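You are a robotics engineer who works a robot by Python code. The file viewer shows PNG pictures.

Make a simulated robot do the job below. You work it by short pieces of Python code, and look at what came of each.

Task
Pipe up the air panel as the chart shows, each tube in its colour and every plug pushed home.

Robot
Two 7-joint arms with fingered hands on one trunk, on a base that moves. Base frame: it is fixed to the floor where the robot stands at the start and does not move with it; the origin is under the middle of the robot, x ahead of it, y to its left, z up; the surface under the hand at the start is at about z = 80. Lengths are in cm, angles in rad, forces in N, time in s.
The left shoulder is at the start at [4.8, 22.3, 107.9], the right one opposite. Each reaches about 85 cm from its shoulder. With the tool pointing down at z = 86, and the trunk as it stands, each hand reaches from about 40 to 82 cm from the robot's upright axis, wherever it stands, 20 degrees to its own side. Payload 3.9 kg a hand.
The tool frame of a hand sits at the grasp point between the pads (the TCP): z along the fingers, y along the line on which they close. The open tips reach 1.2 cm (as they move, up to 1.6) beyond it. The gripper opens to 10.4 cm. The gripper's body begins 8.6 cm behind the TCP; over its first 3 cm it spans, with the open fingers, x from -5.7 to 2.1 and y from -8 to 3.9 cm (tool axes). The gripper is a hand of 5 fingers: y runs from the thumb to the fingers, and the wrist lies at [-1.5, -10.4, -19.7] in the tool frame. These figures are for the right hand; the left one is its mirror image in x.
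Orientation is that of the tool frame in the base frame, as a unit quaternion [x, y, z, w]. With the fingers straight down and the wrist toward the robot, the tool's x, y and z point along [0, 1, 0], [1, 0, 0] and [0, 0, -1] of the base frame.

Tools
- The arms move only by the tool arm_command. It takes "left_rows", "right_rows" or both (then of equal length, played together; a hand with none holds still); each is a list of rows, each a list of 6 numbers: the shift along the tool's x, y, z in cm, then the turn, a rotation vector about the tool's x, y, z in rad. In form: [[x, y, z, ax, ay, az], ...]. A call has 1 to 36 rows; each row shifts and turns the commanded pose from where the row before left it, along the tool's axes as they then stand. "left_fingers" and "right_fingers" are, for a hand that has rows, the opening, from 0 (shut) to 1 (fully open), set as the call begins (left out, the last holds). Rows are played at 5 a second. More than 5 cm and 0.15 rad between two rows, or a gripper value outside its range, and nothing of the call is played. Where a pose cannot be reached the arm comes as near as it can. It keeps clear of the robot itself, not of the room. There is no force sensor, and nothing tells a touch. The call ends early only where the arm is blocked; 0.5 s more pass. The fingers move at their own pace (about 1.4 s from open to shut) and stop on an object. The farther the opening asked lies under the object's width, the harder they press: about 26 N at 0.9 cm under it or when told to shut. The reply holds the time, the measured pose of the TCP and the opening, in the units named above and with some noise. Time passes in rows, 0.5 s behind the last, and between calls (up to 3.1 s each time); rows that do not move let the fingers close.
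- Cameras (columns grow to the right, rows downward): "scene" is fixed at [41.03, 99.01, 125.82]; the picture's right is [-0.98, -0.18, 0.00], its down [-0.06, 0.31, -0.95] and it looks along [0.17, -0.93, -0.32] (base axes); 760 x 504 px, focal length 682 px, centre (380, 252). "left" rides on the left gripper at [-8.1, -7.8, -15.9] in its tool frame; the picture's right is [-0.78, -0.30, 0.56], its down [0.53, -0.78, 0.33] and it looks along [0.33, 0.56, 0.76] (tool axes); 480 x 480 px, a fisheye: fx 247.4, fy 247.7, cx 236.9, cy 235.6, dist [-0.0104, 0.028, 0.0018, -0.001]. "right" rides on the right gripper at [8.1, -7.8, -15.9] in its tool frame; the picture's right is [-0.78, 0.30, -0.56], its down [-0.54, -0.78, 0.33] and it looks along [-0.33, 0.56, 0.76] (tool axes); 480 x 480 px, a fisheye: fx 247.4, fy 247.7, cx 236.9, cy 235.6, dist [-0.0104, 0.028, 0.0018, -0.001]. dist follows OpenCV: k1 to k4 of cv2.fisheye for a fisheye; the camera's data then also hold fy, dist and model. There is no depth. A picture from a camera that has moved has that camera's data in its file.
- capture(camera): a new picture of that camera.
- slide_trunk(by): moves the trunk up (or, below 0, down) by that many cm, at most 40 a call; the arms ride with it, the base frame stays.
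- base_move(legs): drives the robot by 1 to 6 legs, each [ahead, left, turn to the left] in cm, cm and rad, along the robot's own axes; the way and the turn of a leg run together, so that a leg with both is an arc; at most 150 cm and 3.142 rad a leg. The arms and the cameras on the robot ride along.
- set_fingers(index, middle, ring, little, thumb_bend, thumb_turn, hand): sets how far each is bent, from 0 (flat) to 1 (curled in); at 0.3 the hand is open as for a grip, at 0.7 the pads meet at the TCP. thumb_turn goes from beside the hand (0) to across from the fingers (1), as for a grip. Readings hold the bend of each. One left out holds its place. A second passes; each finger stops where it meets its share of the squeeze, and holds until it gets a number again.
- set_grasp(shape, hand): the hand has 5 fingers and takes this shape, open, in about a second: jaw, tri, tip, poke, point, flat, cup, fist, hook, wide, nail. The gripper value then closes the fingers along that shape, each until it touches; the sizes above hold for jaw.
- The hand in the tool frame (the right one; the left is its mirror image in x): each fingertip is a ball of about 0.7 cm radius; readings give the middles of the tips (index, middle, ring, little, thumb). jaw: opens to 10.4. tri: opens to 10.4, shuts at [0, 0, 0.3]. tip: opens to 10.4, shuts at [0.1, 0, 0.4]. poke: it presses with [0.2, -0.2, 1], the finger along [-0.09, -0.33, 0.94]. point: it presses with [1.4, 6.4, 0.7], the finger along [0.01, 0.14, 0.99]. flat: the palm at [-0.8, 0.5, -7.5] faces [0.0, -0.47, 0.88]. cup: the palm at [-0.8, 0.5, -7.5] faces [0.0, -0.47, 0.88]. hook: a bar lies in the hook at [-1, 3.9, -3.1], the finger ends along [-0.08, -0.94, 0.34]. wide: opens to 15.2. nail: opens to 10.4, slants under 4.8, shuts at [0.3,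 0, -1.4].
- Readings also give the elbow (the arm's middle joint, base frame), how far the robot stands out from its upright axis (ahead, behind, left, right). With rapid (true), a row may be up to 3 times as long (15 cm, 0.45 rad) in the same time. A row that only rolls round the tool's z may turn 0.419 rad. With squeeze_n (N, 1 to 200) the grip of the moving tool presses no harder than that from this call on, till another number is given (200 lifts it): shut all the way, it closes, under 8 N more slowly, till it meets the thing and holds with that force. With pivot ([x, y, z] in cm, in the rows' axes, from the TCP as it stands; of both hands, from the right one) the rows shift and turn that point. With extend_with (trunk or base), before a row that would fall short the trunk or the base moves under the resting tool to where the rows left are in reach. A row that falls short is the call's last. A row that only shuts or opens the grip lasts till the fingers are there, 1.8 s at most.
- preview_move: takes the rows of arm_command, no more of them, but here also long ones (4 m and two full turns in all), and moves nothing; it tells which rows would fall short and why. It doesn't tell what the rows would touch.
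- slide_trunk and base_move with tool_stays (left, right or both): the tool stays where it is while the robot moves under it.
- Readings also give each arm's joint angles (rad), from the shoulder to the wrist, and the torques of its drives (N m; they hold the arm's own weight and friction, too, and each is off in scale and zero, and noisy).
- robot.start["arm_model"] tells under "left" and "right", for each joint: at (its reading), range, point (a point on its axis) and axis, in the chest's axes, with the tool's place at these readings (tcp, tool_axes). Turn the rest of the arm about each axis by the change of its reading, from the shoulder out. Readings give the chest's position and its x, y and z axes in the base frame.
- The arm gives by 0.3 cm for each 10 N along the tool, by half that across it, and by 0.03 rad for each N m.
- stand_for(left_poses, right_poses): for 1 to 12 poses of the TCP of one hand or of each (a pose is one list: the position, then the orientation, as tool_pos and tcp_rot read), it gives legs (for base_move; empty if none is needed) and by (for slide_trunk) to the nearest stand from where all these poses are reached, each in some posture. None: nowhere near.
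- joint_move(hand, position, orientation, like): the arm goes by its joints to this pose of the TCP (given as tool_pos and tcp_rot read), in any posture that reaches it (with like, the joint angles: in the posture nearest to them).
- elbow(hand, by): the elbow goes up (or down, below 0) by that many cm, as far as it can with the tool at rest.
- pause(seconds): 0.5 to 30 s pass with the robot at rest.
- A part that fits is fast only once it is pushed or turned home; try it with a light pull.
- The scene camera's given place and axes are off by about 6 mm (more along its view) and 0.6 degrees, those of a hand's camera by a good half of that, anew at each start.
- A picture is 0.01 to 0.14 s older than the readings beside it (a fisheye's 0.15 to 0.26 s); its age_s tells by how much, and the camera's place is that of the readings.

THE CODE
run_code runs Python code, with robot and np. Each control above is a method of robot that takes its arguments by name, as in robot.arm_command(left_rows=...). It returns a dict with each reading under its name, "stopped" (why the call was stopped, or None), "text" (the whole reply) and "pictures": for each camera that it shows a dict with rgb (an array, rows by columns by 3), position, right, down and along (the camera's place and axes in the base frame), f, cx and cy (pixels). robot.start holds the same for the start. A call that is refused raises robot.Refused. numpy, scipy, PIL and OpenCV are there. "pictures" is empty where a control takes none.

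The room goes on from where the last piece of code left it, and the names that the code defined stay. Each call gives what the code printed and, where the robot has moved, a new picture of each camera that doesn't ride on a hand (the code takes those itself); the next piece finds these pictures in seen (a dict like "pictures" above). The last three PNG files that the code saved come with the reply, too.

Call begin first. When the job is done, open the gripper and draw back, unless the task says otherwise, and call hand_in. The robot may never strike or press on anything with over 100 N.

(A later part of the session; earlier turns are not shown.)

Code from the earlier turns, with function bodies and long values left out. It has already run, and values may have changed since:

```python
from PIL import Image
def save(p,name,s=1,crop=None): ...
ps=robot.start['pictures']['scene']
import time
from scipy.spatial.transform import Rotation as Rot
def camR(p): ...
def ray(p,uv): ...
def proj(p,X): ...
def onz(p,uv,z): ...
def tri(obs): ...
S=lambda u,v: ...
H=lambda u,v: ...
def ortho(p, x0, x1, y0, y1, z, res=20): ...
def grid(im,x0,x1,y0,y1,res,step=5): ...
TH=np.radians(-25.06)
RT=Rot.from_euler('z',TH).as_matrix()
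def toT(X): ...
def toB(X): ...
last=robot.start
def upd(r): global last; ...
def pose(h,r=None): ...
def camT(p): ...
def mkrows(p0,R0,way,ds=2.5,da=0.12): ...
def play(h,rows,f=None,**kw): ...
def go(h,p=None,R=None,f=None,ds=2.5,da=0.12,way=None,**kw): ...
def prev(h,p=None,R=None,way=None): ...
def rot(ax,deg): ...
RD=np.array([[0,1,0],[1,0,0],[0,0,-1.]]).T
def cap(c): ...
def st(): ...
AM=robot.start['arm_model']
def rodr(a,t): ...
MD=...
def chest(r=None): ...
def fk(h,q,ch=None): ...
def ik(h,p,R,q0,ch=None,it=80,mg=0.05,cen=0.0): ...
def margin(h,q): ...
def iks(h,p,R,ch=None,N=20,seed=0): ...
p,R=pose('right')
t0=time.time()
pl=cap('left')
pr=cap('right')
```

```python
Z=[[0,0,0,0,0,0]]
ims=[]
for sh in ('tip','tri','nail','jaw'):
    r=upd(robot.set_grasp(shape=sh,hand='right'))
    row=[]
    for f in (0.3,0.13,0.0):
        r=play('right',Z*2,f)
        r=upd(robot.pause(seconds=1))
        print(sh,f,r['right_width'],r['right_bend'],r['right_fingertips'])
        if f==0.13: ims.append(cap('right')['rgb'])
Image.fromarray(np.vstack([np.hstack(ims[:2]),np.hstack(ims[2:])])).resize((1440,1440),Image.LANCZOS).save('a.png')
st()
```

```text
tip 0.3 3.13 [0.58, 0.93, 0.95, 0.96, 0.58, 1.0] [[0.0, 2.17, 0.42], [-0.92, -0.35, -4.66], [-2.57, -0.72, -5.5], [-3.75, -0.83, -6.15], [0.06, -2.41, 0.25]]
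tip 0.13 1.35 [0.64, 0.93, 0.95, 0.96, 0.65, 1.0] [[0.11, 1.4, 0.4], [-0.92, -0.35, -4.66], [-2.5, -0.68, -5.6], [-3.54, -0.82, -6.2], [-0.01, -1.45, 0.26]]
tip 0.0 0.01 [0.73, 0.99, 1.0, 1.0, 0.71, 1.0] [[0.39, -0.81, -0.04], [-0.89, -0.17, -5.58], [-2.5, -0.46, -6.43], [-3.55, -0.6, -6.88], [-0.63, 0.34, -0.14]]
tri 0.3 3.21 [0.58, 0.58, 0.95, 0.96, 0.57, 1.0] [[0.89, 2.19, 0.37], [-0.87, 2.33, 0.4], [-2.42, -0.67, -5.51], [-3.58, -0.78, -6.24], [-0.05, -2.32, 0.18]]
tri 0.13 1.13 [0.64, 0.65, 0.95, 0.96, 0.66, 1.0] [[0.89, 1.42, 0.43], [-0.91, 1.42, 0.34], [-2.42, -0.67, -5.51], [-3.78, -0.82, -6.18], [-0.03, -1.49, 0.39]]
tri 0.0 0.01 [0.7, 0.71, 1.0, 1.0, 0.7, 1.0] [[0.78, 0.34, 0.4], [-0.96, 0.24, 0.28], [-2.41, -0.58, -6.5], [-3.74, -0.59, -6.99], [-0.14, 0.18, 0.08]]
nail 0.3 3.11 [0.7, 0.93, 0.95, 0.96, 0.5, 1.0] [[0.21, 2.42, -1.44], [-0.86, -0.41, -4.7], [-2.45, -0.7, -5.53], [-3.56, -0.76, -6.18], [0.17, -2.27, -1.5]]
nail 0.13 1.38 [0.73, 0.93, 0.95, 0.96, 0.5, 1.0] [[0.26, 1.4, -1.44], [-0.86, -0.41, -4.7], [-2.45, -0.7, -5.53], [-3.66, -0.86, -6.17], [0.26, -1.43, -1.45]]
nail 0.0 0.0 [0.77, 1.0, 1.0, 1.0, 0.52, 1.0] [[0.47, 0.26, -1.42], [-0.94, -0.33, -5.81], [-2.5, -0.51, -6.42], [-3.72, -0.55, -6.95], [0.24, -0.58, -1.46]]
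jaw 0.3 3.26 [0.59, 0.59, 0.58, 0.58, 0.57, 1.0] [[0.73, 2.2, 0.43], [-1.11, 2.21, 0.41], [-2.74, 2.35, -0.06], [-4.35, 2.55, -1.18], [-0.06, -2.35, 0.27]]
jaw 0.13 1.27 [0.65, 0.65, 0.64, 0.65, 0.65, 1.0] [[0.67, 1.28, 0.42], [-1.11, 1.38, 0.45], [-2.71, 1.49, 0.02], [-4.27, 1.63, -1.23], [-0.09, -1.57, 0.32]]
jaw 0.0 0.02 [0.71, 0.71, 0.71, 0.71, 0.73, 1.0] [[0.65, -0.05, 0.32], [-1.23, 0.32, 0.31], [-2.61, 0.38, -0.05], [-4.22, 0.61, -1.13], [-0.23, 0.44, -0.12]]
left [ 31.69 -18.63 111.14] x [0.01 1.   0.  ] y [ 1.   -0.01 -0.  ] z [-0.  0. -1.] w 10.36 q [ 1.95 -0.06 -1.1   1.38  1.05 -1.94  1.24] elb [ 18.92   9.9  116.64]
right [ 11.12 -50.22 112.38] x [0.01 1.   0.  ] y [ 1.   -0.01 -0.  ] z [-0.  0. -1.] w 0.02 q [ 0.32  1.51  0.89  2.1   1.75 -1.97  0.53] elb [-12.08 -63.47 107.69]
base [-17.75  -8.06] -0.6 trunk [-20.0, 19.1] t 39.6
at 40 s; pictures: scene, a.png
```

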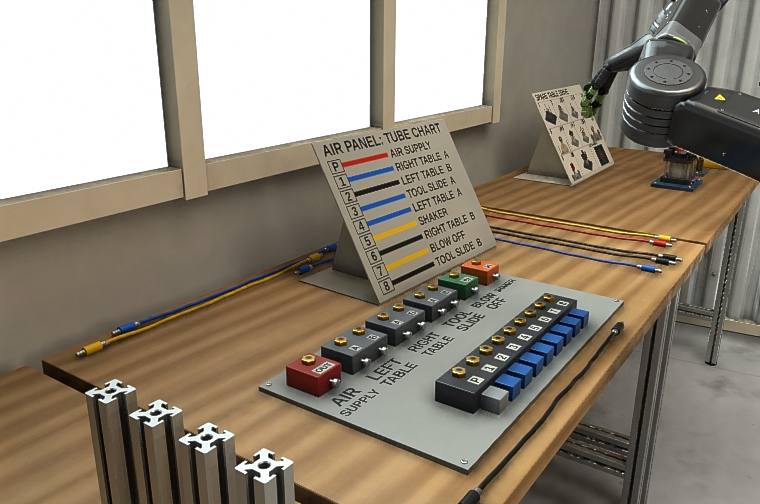

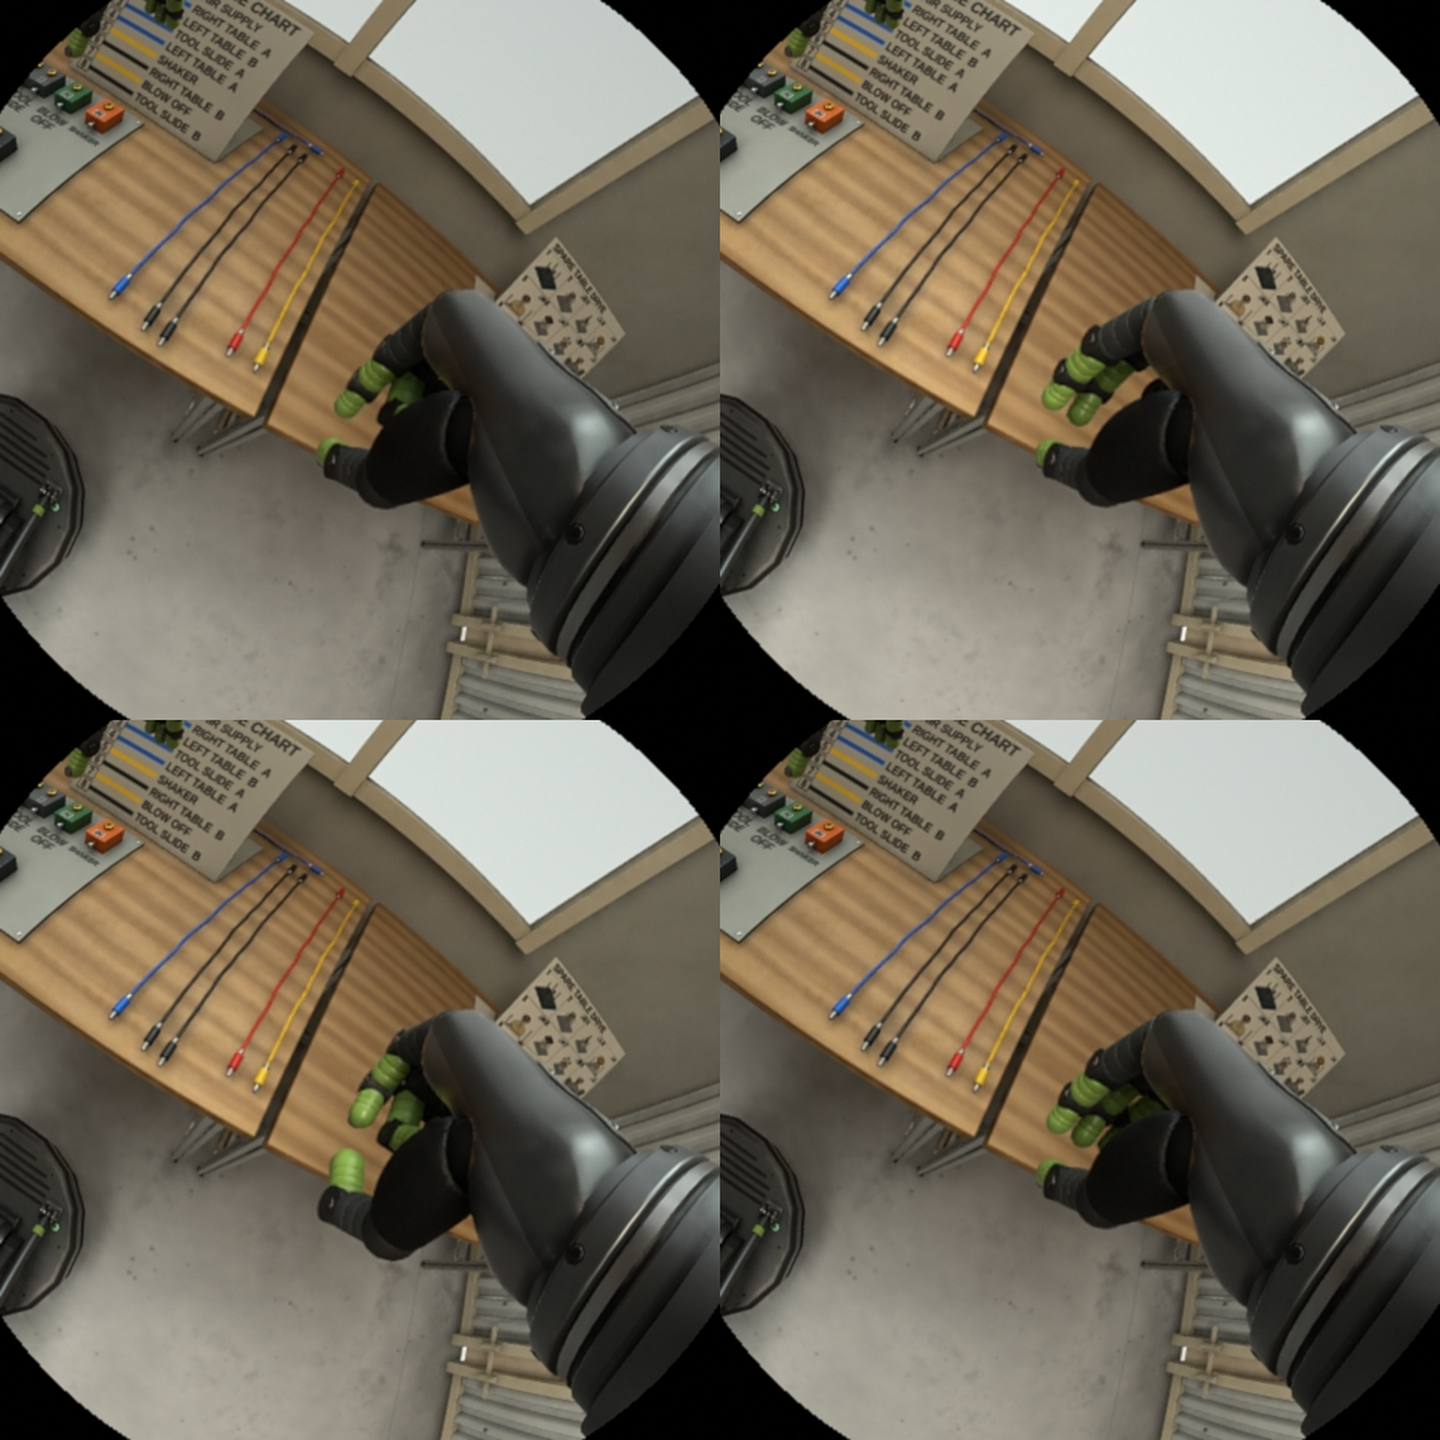

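```python
r=upd(robot.set_grasp(shape='tip',hand='right'));r=upd(robot.set_grasp(shape='tip',hand='left'))
r=upd(robot.base_move(legs=[[-2,28,0.01]])); st()
def Rh(h,lean=0,yaw=0,pitch=0):
    # lean>0: wrist goes to the hand's own side (little finger down); pitch>0: fingers point ahead
    s=1 if h=='right' else -1
    return rot('z',yaw)@rot('x',s*lean)@rot('y',-pitch)@RD
print(Rh('right',45))
for h,p,R in (('right',[36,5,100],Rh('right',45)),('right',[36,5,100],Rh('right',45,30)),('right',[33,20,86],Rh('right',45,0)),('right',[33,20,86],Rh('right',45,45)),('right',[50,0,86],Rh('right',45,0)),('right',[40,0,82],Rh('right',-45,0)),('left',[36,40,100],Rh('left',45))):
    q,n=ik(h,np.array(p,float),R,last[h+'_joint angles'],cen=.5)
    print(h,p,q,n,margin(h,q),fk(h,q)[2][3]); print(prev(h,p,R).split('\n')[0])
```

```text
left [ 29.99  10.04 111.18] x [0. 1. 0.] y [ 1. -0. -0.] z [-0.  0. -1.] w 10.38 q [ 1.94 -0.06 -1.1   1.38  1.05 -1.94  1.24] elb [ 16.77  38.27 116.63]
right [  9.51 -21.92 112.46] x [ 0.  1. -0.] y [ 1. -0. -0.] z [-0. -0. -1.] w 9.52 q [ 0.32  1.51  0.89  2.1   1.75 -1.97  0.53] elb [-13.7  -35.25 107.73]
base [-19.59  19.59] -0.4 trunk [-20.0, 19.1] t 45.1
[[ 0.    1.    0.  ]
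 [ 0.71  0.    0.71]
 [ 0.71  0.   -0.71]]
right [36, 5, 100] [-0.79  2.2   0.87  1.84  1.96 -0.37  0.94] 9.587248106093917e-16 0.36080128987611915 [  2.1  -28.14 119.23]
every row is in reach
right [36, 5, 100] [-1.1   2.29  1.19  1.4   2.65 -0.89 -0.1 ] 2.1632609736703972e-15 0.05000000000000049 [  7.   -25.9  114.85]
every row is in reach
right [33, 20, 86] [-1.1   2.52  0.87  1.98  0.31 -0.39  2.63] 0.072832418279934 0.04999999999999982 [ 11.42 -20.45 115.8 ]
right hand would fall short: row 1 (row 1: joint 1, 2 at its end (1 is at the shoulder); short by 0.3 cm and 0.0 rad; another posture of the arm reaches the last pose; with extend_with the robot looks for a place from which the rows are in reach)
right [33, 20, 86] [-1.1   2.52  0.93  1.67  2.81 -0.48 -0.32] 0.22551678902068692 0.04999999999999982 [ 11.43 -20.39 115.91]
right hand would fall short: row 1 (row 1: joint 1, 2, 5 at its end (1 is at the shoulder); short by 4.5 cm and 0.087 rad; another posture of the arm reaches the last pose; with extend_with the robot looks for a place from which the rows are in reach)
right [50, 0, 86] [-1.1   2.48  0.75  1.29  2.81 -0.28  0.05] 0.14938829636482365 0.04999999999999982 [ 10.74 -21.57 115.38]
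right hand would fall short: row 1 (row 1: joint 1, 5 at its end (1 is at the shoulder); short by 3.8 cm and 0.052 rad; another posture of the arm reaches the last pose; with extend_with the robot looks for a place from which the rows are in reach)
right [40, 0, 82] [-1.1   2.52  0.94  1.89  0.8  -1.35  1.15] 0.3230895366750515 0.04999999999999982 [ 11.43 -20.39 115.91]
right hand would fall short: row 1 (row 1: joint 1, 2 at its end (1 is at the shoulder); short by 8.6 cm and 0.14 rad; another posture of the arm reaches the last pose; with extend_with the robot looks for a place from which the rows are in reach)
left [36, 40, 100] [ 1.2   1.03 -0.74  1.79  1.52 -1.04  0.89] 3.887667106398277e-09 0.7190413260595585 [  2.    69.54 100.54]
every row is in reach
at 46 s; pictures: scene
```

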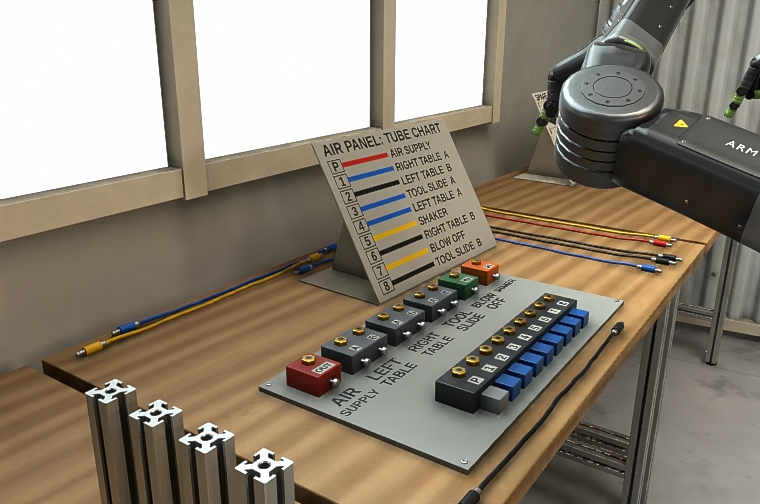

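```python
for h,p,R in (('right',[30,-5,108],Rh('right',30)),('left',[30,45,108],Rh('left',30))):
    for q in iks(h,p,R,N=30): print(h,q,round(margin(h,q),2),fk(h,q)[2][3])
```

```text
right [ 1.67  1.18 -0.98  1.88 -1.51  1.31 -2.24] 0.64 [ -0.88 -32.1  108.62]
right [ 1.61  1.16 -0.9   1.88  1.61 -1.34  0.9 ] 0.64 [ -0.43 -31.89 107.85]
right [-0.37  2.01  0.78  1.88  2.   -0.86  0.77] 0.55 [ -6.36 -31.45 120.63]
right [ 2.71 -0.35  2.28  1.88  1.53  1.33  2.06] 0.05 [  2.96   7.41 133.69]
right [ 2.71 -0.35  2.28  1.88 -1.61 -1.33 -1.09] 0.05 [  2.96   7.41 133.69]
left [ 1.7   1.2  -1.02  1.88 -1.5   1.29 -2.24] 0.63 [ -1.07  72.08 108.87]
left [ 1.61  1.18 -0.9   1.88  1.61 -1.34  0.9 ] 0.63 [ -0.43  71.8  107.75]
left [-0.35  2.    0.77  1.88  2.   -0.87  0.77] 0.57 [ -6.33  71.41 120.33]
left [-0.32  2.01  0.72  1.88 -1.12  0.85 -2.38] 0.55 [ -6.52  71.21 120.93]
left [ 2.86  1.11 -2.47  1.88 -1.09  0.82 -2.4 ] 0.1 [ -6.74  70.96 121.59]
left [ 2.7  -0.35  2.26  1.88 -1.61 -1.35 -1.09] 0.05 [  3.23  32.34 133.55]
left [ 2.7  -0.35  2.26  1.88  1.53  1.35  2.05] 0.05 [  3.25  32.34 133.54]
at 46 s; pictures: none, as the robot has not moved
```

```python
Q0=np.array([1.4,0.9,-0.8,1.8,1.5,-1.2,0.9])
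def jm(h,p,R,like=None):
    if like is None:
        like,n=ik(h,np.array(p,float),R,Q0,cen=.5)
    r=upd(robot.joint_move(hand=h,position=[float(v) for v in toB(p)],orientation=[float(v) for v in Rot.from_matrix(RT@R).as_quat()],like=[float(v) for v in like]))
    return r
go('left',[30,45,108],Rh('left',30),ds=4,da=.14)
jm('right',[30,-5,108],Rh('right',30))
st()
pl=cap('left');pr=cap('right');save(pl,'l.png',2);save(pr,'r.png',2)
CAL=[pl,pr]
```

```text
left [ 30.01  44.97 108.11] x [ 0.    0.87 -0.5 ] y [ 1. -0.  0.] z [ 0.   -0.5  -0.87] w 10.38 q [ 1.55  1.18 -0.85  1.88  1.6  -1.34  0.89] elb [ -0.54  71.68 107.86]
right [ 30.08  -4.93 108.04] x [-0.    0.86  0.5 ] y [ 1.  0. -0.] z [-0.    0.5  -0.86] w 9.53 q [ 1.57  1.16 -0.89  1.88  1.6  -1.33  0.9 ] elb [ -0.98 -32.1  107.91]
base [-19.59  19.6 ] -0.4 trunk [-20.7, 18.5] t 54.2
at 54 s; pictures: scene, l.png, r.png
```

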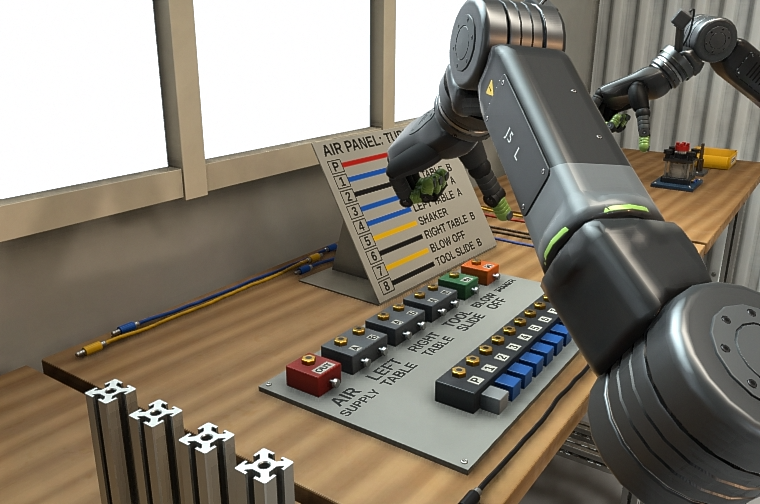

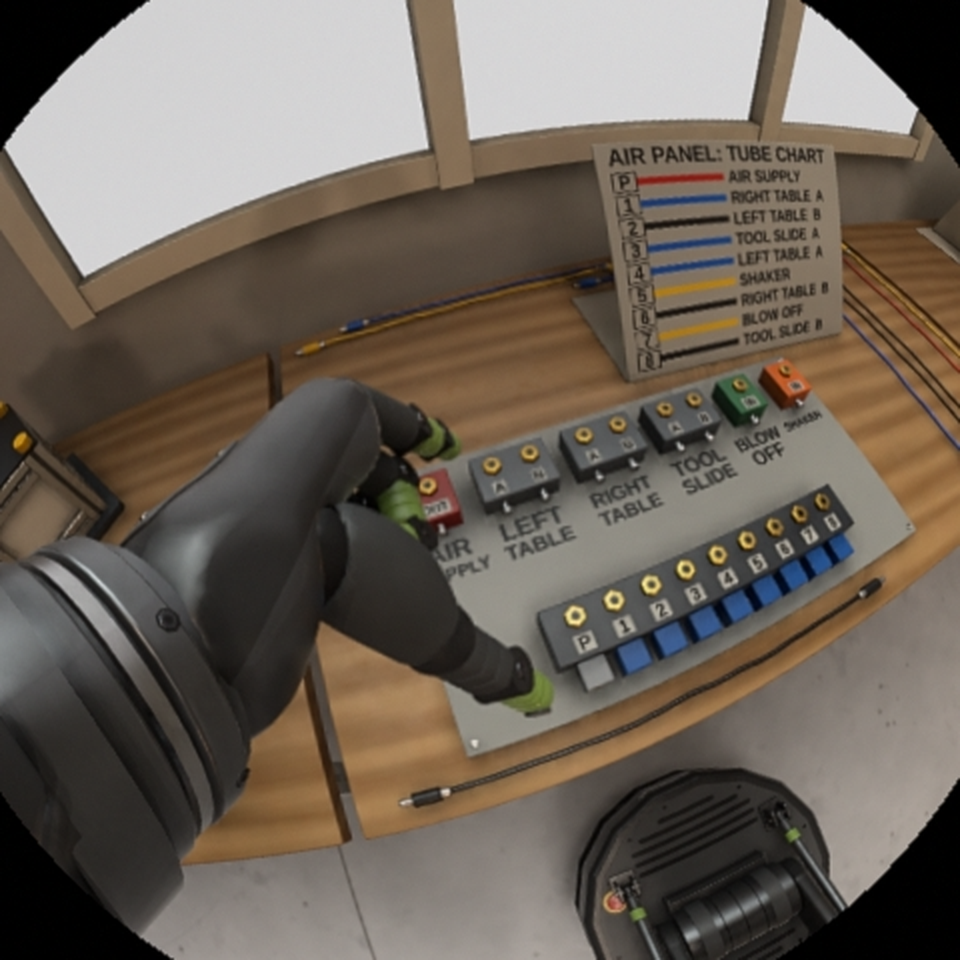

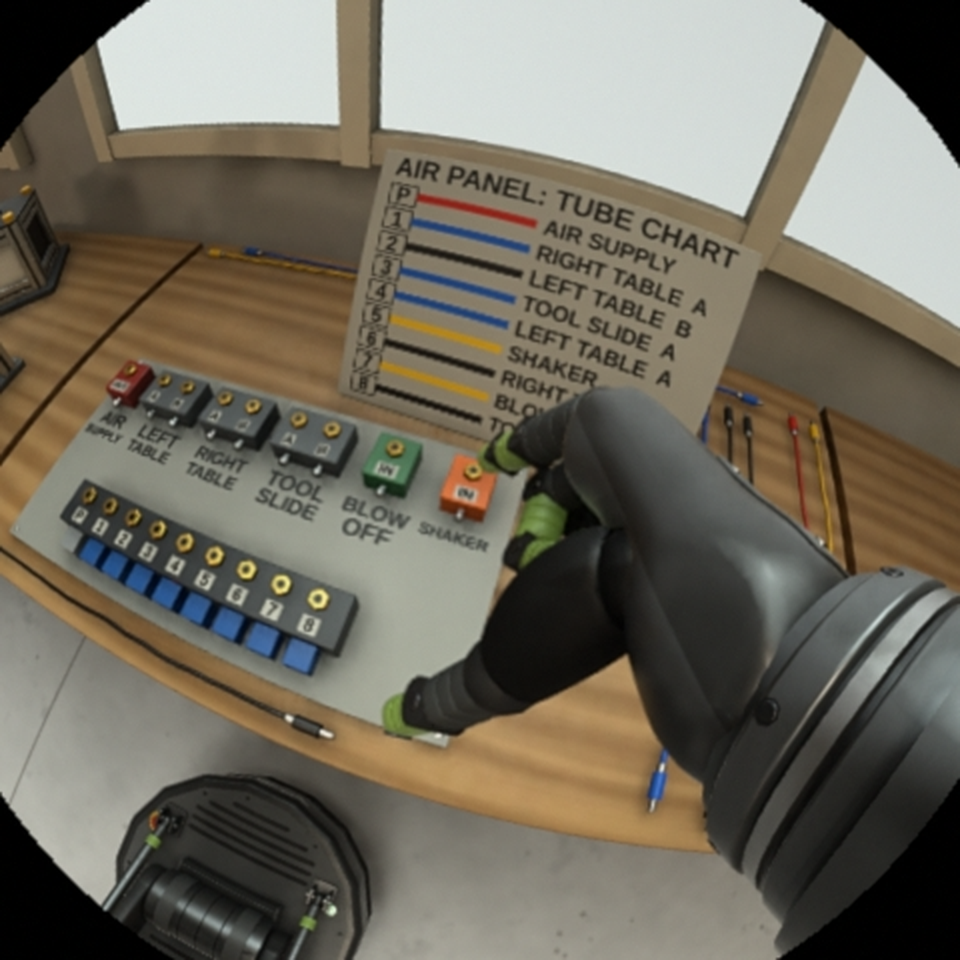

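```python
r=upd(robot.set_grasp(shape='jaw',hand='right'));print(r['right_width'],r['right_bend'])
r=upd(robot.set_grasp(shape='tip',hand='right'));print(r['right_width'],r['right_bend'])
go('right',[30,15,112],Rh('right',55,20),ds=4)
pr=cap('right');save(pr,'r.png',2)
go('left',[25,60,112],Rh('left',0,40),ds=4)
pl=cap('left');save(pl,'l.png',2)
CAL+=[pl,pr]
st()
```

```text
9.27 [0.3, 0.35, 0.35, 0.41, 0.35, 0.98]
8.98 [0.31, 0.9, 0.92, 0.92, 0.35, 0.98]
left [ 24.8   60.18 111.83] x [-0.65  0.76 -0.  ] y [ 0.76  0.65 -0.  ] z [-0. -0. -1.] w 10.38 q [ 2.03  1.19 -1.2   1.88  1.23 -2.02  1.17] elb [ -2.08  71.78 114.09]
right [ 29.92  15.01 111.86] x [-0.2   0.54  0.82] y [ 0.94  0.34 -0.  ] z [-0.28  0.77 -0.58] w 9.19 q [ 1.52  0.76 -0.89  1.77  1.77 -1.07  0.96] elb [  9.57 -23.99 105.55]
base [-19.6   19.59] -0.4 trunk [-20.7, 18.5] t 63.4
at 63 s; pictures: scene, r.png, l.png
```

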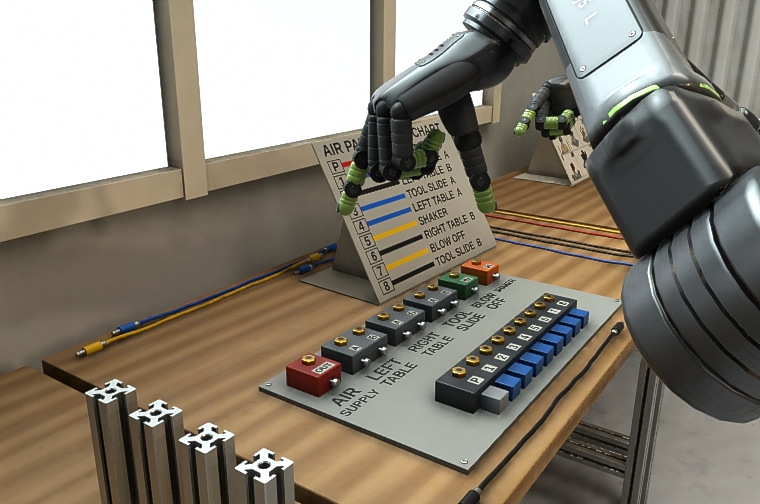

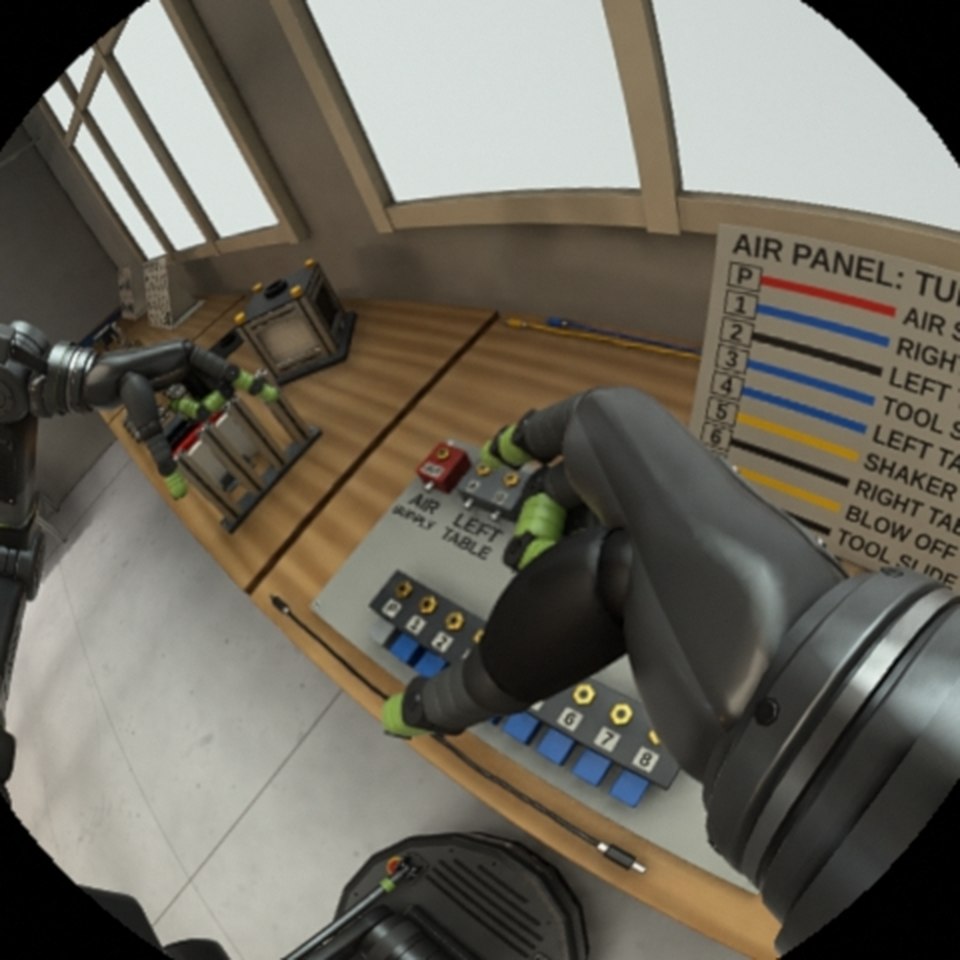

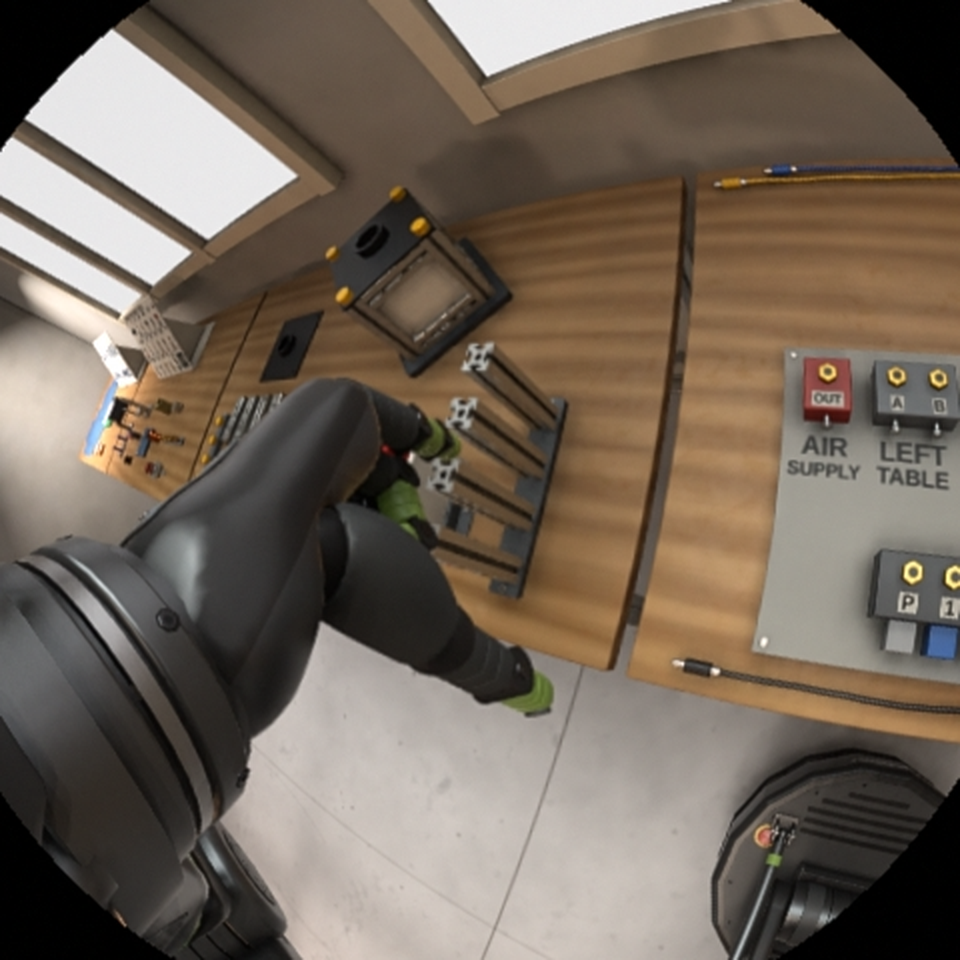

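```python
psT=camT(ps)
for a,b in (((110,390),(479,357)),((155,410),(461,411)),((208,437),(444,476))):
    print(tri([(psT,a),(pl,H(*b))]))
print(onz(pl,H(413,375),80.5),onz(pl,H(512,296),80.5),onz(pl,H(612,668),80),onz(pl,H(630,677),80),onz(pl,H(698,176),80))
go('left',[22,50,110],Rh('left',30,0),ds=4)
go('right',f=1.0); print(last['right_width'],last['right_bend'])
for p,R in (([42,5,94],Rh('right',45,0)),([40,22,93],Rh('right',45,0)),([33,24,91],Rh('right',45,30)),([30,12,90],Rh('right',45,0)),([24,2,87],Rh('right',35,0))):
    if 'every' not in prev('right',p,R): print('skip',p); continue
    go('right',p,R,ds=3); robot.pause(seconds=.5); upd(robot.pause(seconds=.5)); CAL.append(cap('right'))
save(CAL[-1],'r.png',3);save(CAL[-3],'l.png',3)
st()
```

```text
(array([44.44, 78.12, 95.76]), array([0.16, 0.16]))
(array([38.54, 78.01, 95.92]), array([0.04, 0.04]))
(array([32.32, 77.86, 95.69]), array([0.03, 0.03]))
[ 51.4  103.84  80.5 ] [64.19 89.23 80.5 ] [19.24 63.86 80.  ] [18.87 61.81 80.  ] [84.9 62.9 80. ]
9.19 [0.3, 0.93, 0.95, 0.96, 0.35, 0.97]
off by 0.43 cm 0.005 rad
left [ 21.93  49.89 110.09] x [ 0.    0.86 -0.5 ] y [ 1. -0.  0.] z [ 0.   -0.5  -0.86] w 10.38 q [ 1.85  1.48 -1.08  2.01  1.86 -1.33  0.81] elb [ -9.96  74.66 109.49]
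right [24.06  2.12 86.93] x [-0.    0.82  0.57] y [ 1. -0.  0.] z [ 0.    0.57 -0.82] w 9.19 q [ 1.07  1.3  -1.1   2.28  1.04 -0.76  1.29] elb [ -5.77 -33.67 102.59]
base [-19.59  19.6 ] -0.4 trunk [-20.3, 18.9] t 82.9
at 83 s; pictures: scene, r.png, l.png
```

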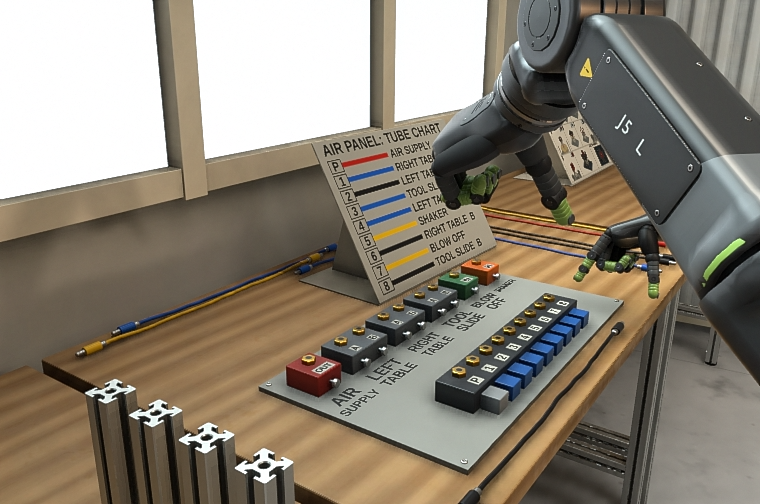

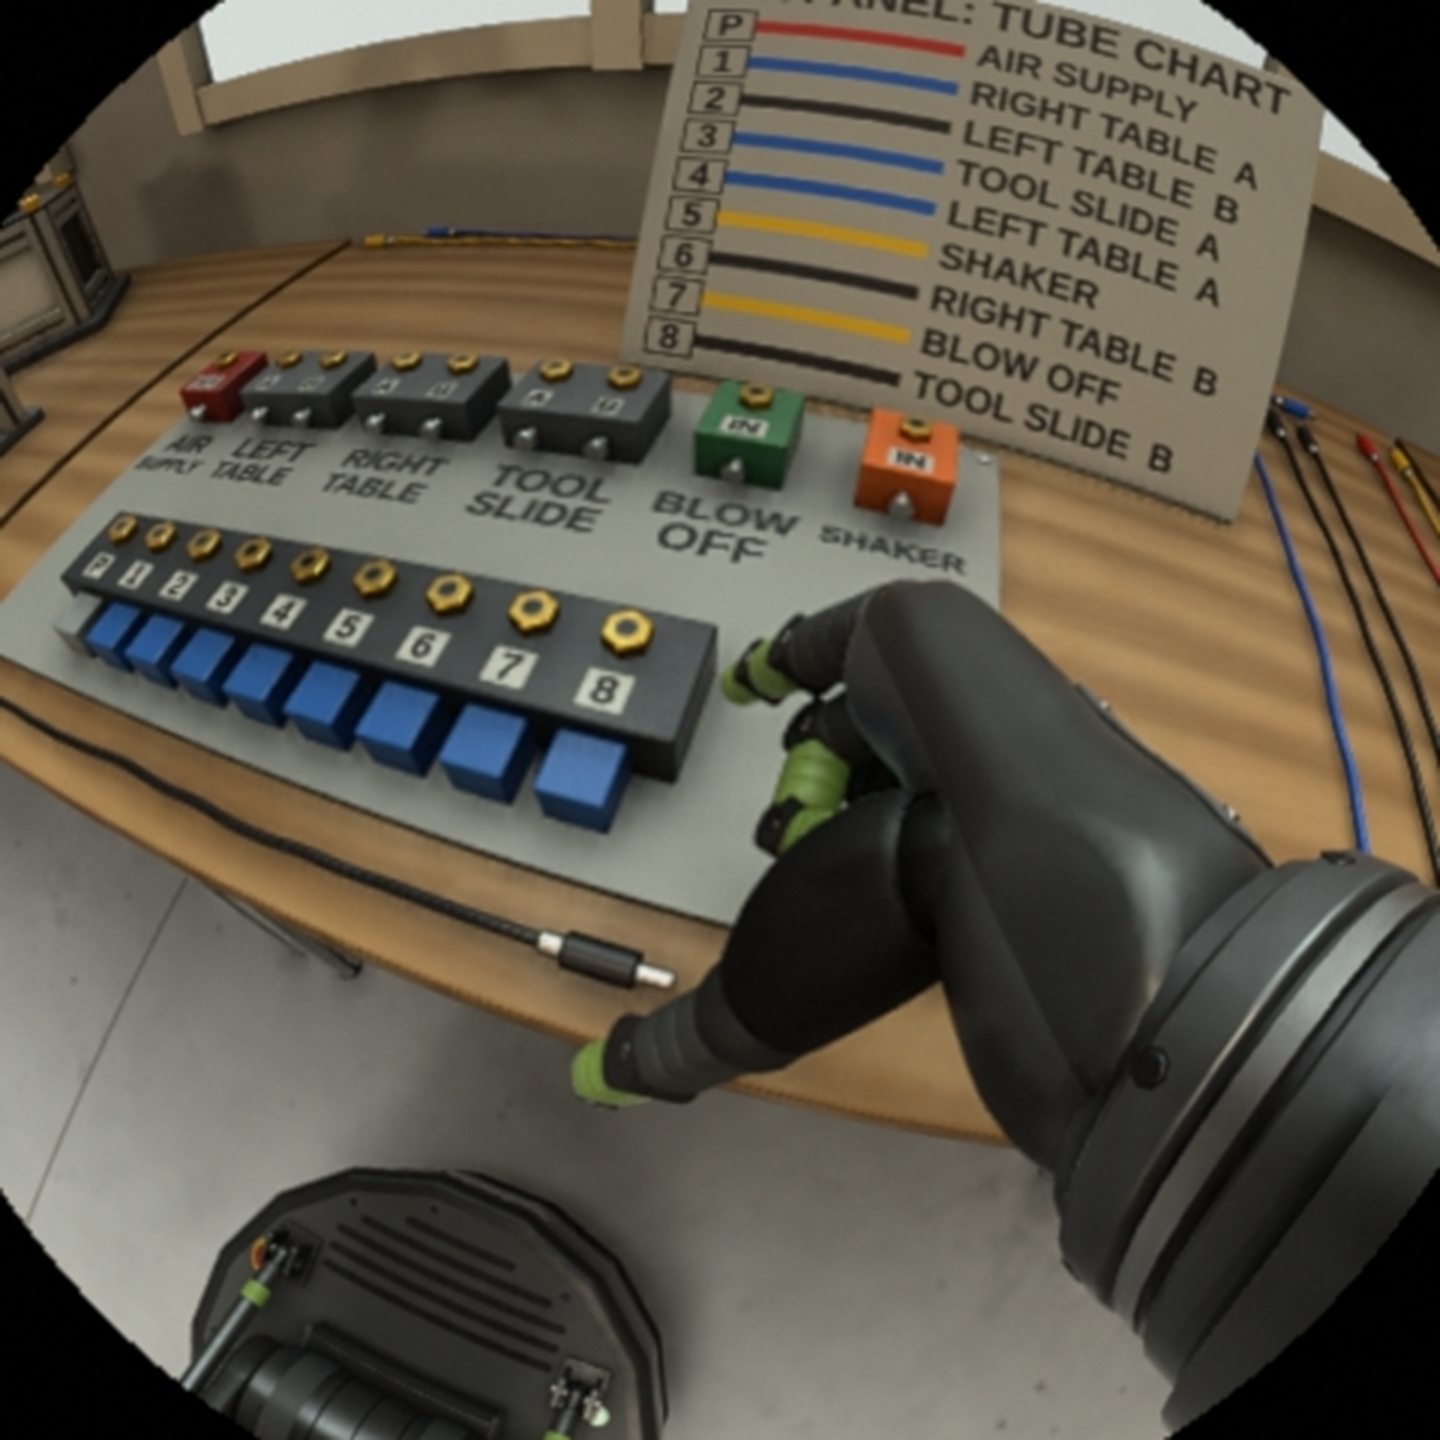

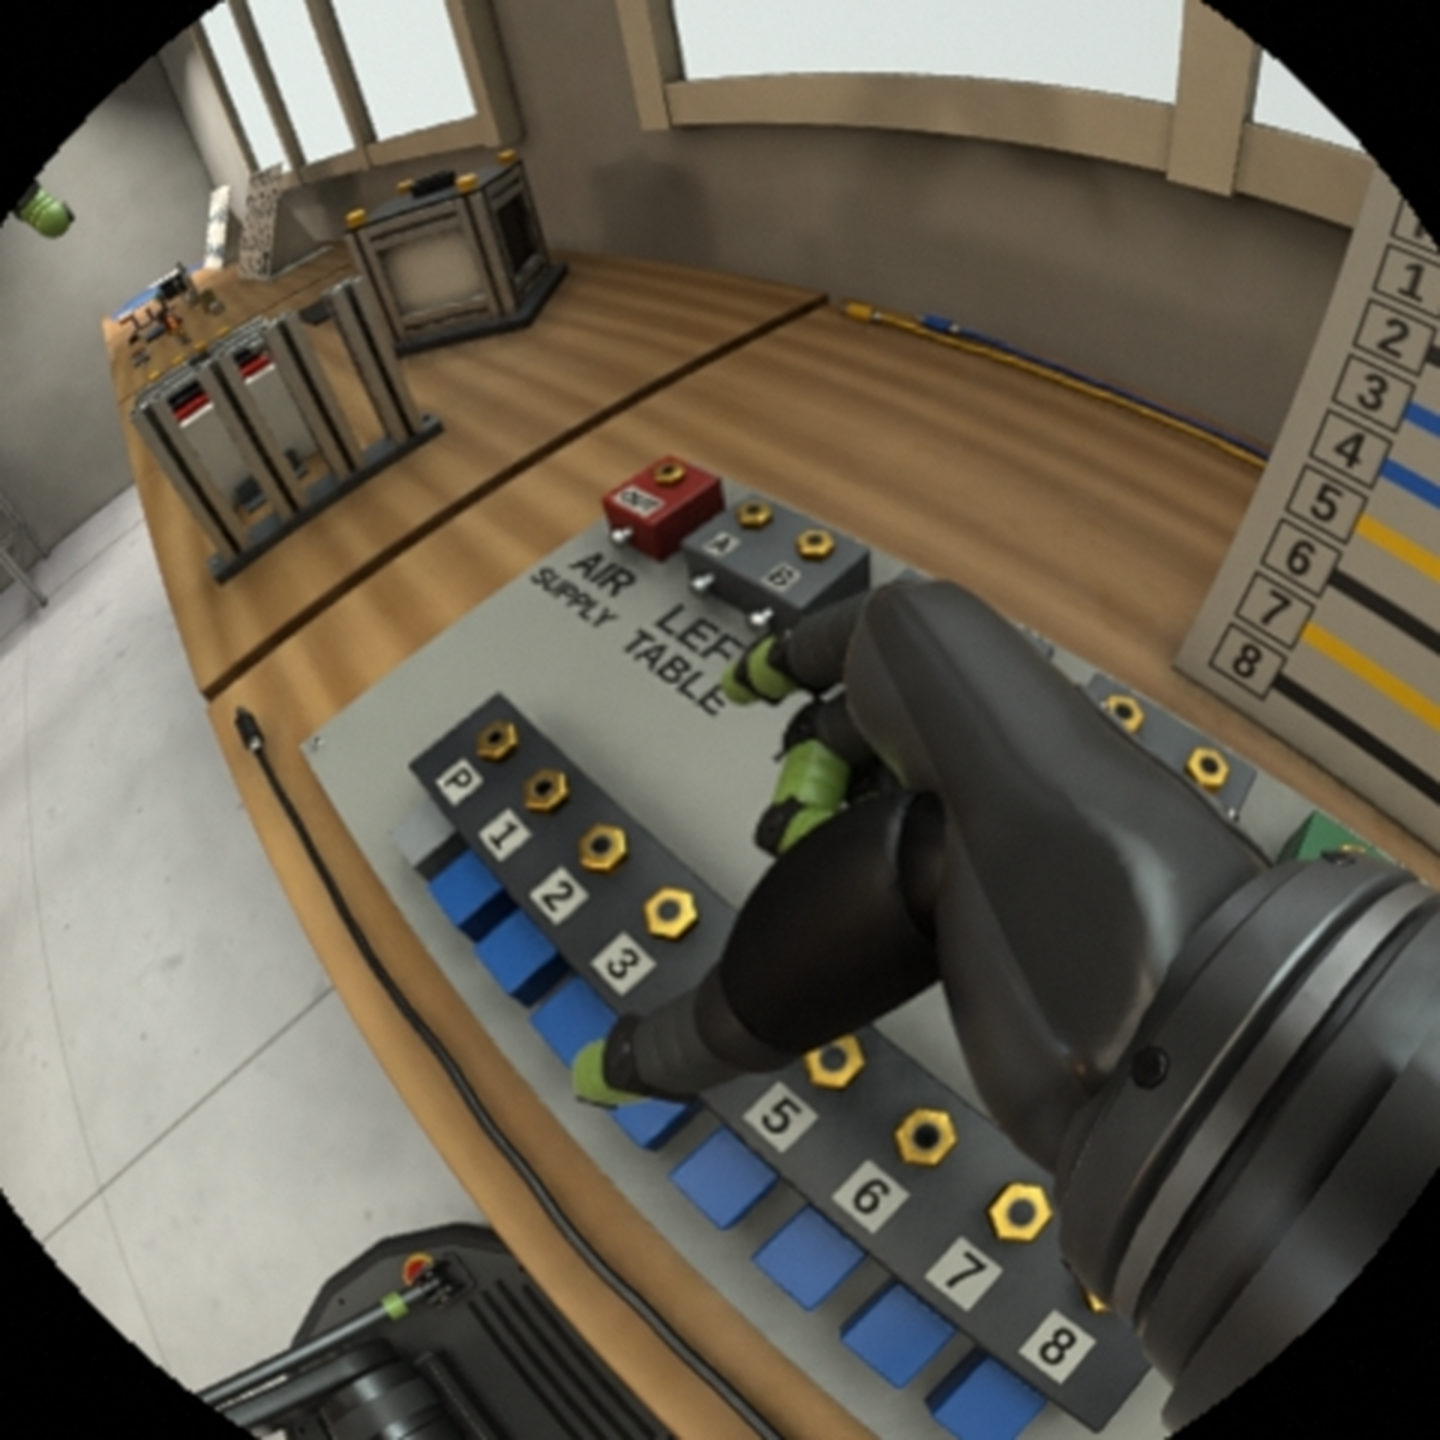

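```python
print(last['right_fingertips'],last['left_fingertips'])
def settle(t=0.5): return upd(robot.pause(seconds=t))
def survey(h,L):
    for p,R in L:
        tx=prev(h,p,R)
        if 'every' not in tx: print('skip',p,tx[:200]); continue
        go(h,p,R,ds=3); settle(); CAL.append(cap(h))
survey('right',[([30,2,95],Rh('right',35,0)),([42,-4,92],Rh('right',45,-20)),([42,14,92],Rh('right',30,-25)),([40,30,94],Rh('right',55,-10)),([35,12,94],Rh('right',10,0)),([33,10,94],Rh('right',20,50)),([25,-12,108],Rh('right',30,0))])
survey('left',[([30,45,100],Rh('left',30,0)),([33,42,91],Rh('left',45,0)),([45,46,92],Rh('left',45,0)),([45,33,92],Rh('left',45,-30)),([42,20,92],Rh('left',45,15)),([33,20,91],Rh('left',45,0)),([42,10,93],Rh('left',40,-20)),([35,30,94],Rh('left',10,0)),([36,35,94],Rh('left',20,-50)),([25,45,108],Rh('left',30,0))])
st();print(len(CAL))
```

```text
[[-0.06, 5.88, 0.25], [-0.94, -0.48, -4.6], [-2.46, -0.7, -5.5], [-3.61, -0.79, -6.16], [0.0, -6.04, 0.08]] [[-0.1, 5.83, 0.21], [0.91, -0.42, -4.69], [2.49, -0.74, -5.51], [3.57, -0.82, -6.19], [0.0, -5.98, 0.19]]
off by 0.40 cm 0.006 rad
left [ 25.04  45.02 107.83] x [ 0.    0.86 -0.5 ] y [ 1. -0. -0.] z [-0.   -0.5  -0.86] w 10.38 q [ 2.12  1.36 -1.46  2.04  1.77 -1.19  0.93] elb [ -6.53  73.7  111.51]
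right [ 25.21 -11.96 108.05] x [0.   0.87 0.5 ] y [ 1. -0. -0.] z [-0.    0.5  -0.87] w 9.19 q [ 1.59  1.41 -0.88  1.92  1.79 -1.32  0.73] elb [ -8.06 -34.7  108.5 ]
base [-19.59  19.6 ] -0.4 trunk [-20.0, 19.1] t 128.1
26
at 128 s; pictures: scene
```

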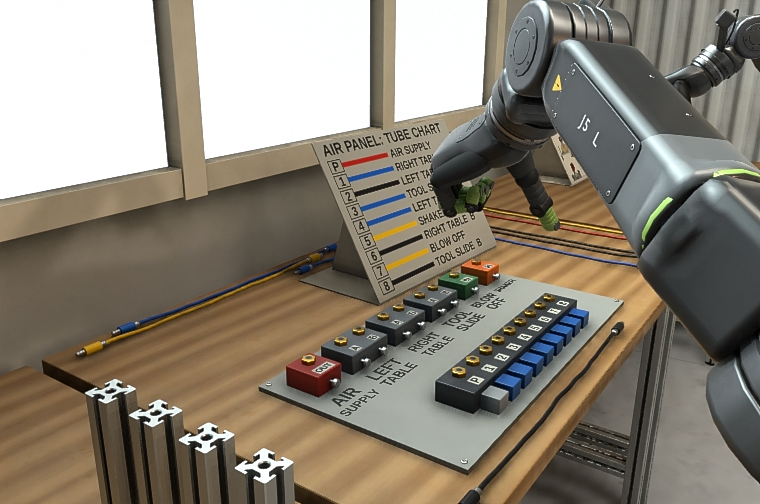

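```python
B=(20,56,-8,54)
ims=[grid(ortho(CAL[i],*B,83.9,22),*B,22) for i in (0,1)]
Image.fromarray(np.vstack(ims)).save('a.png')
```

```text
at 128 s; pictures: a.png
```

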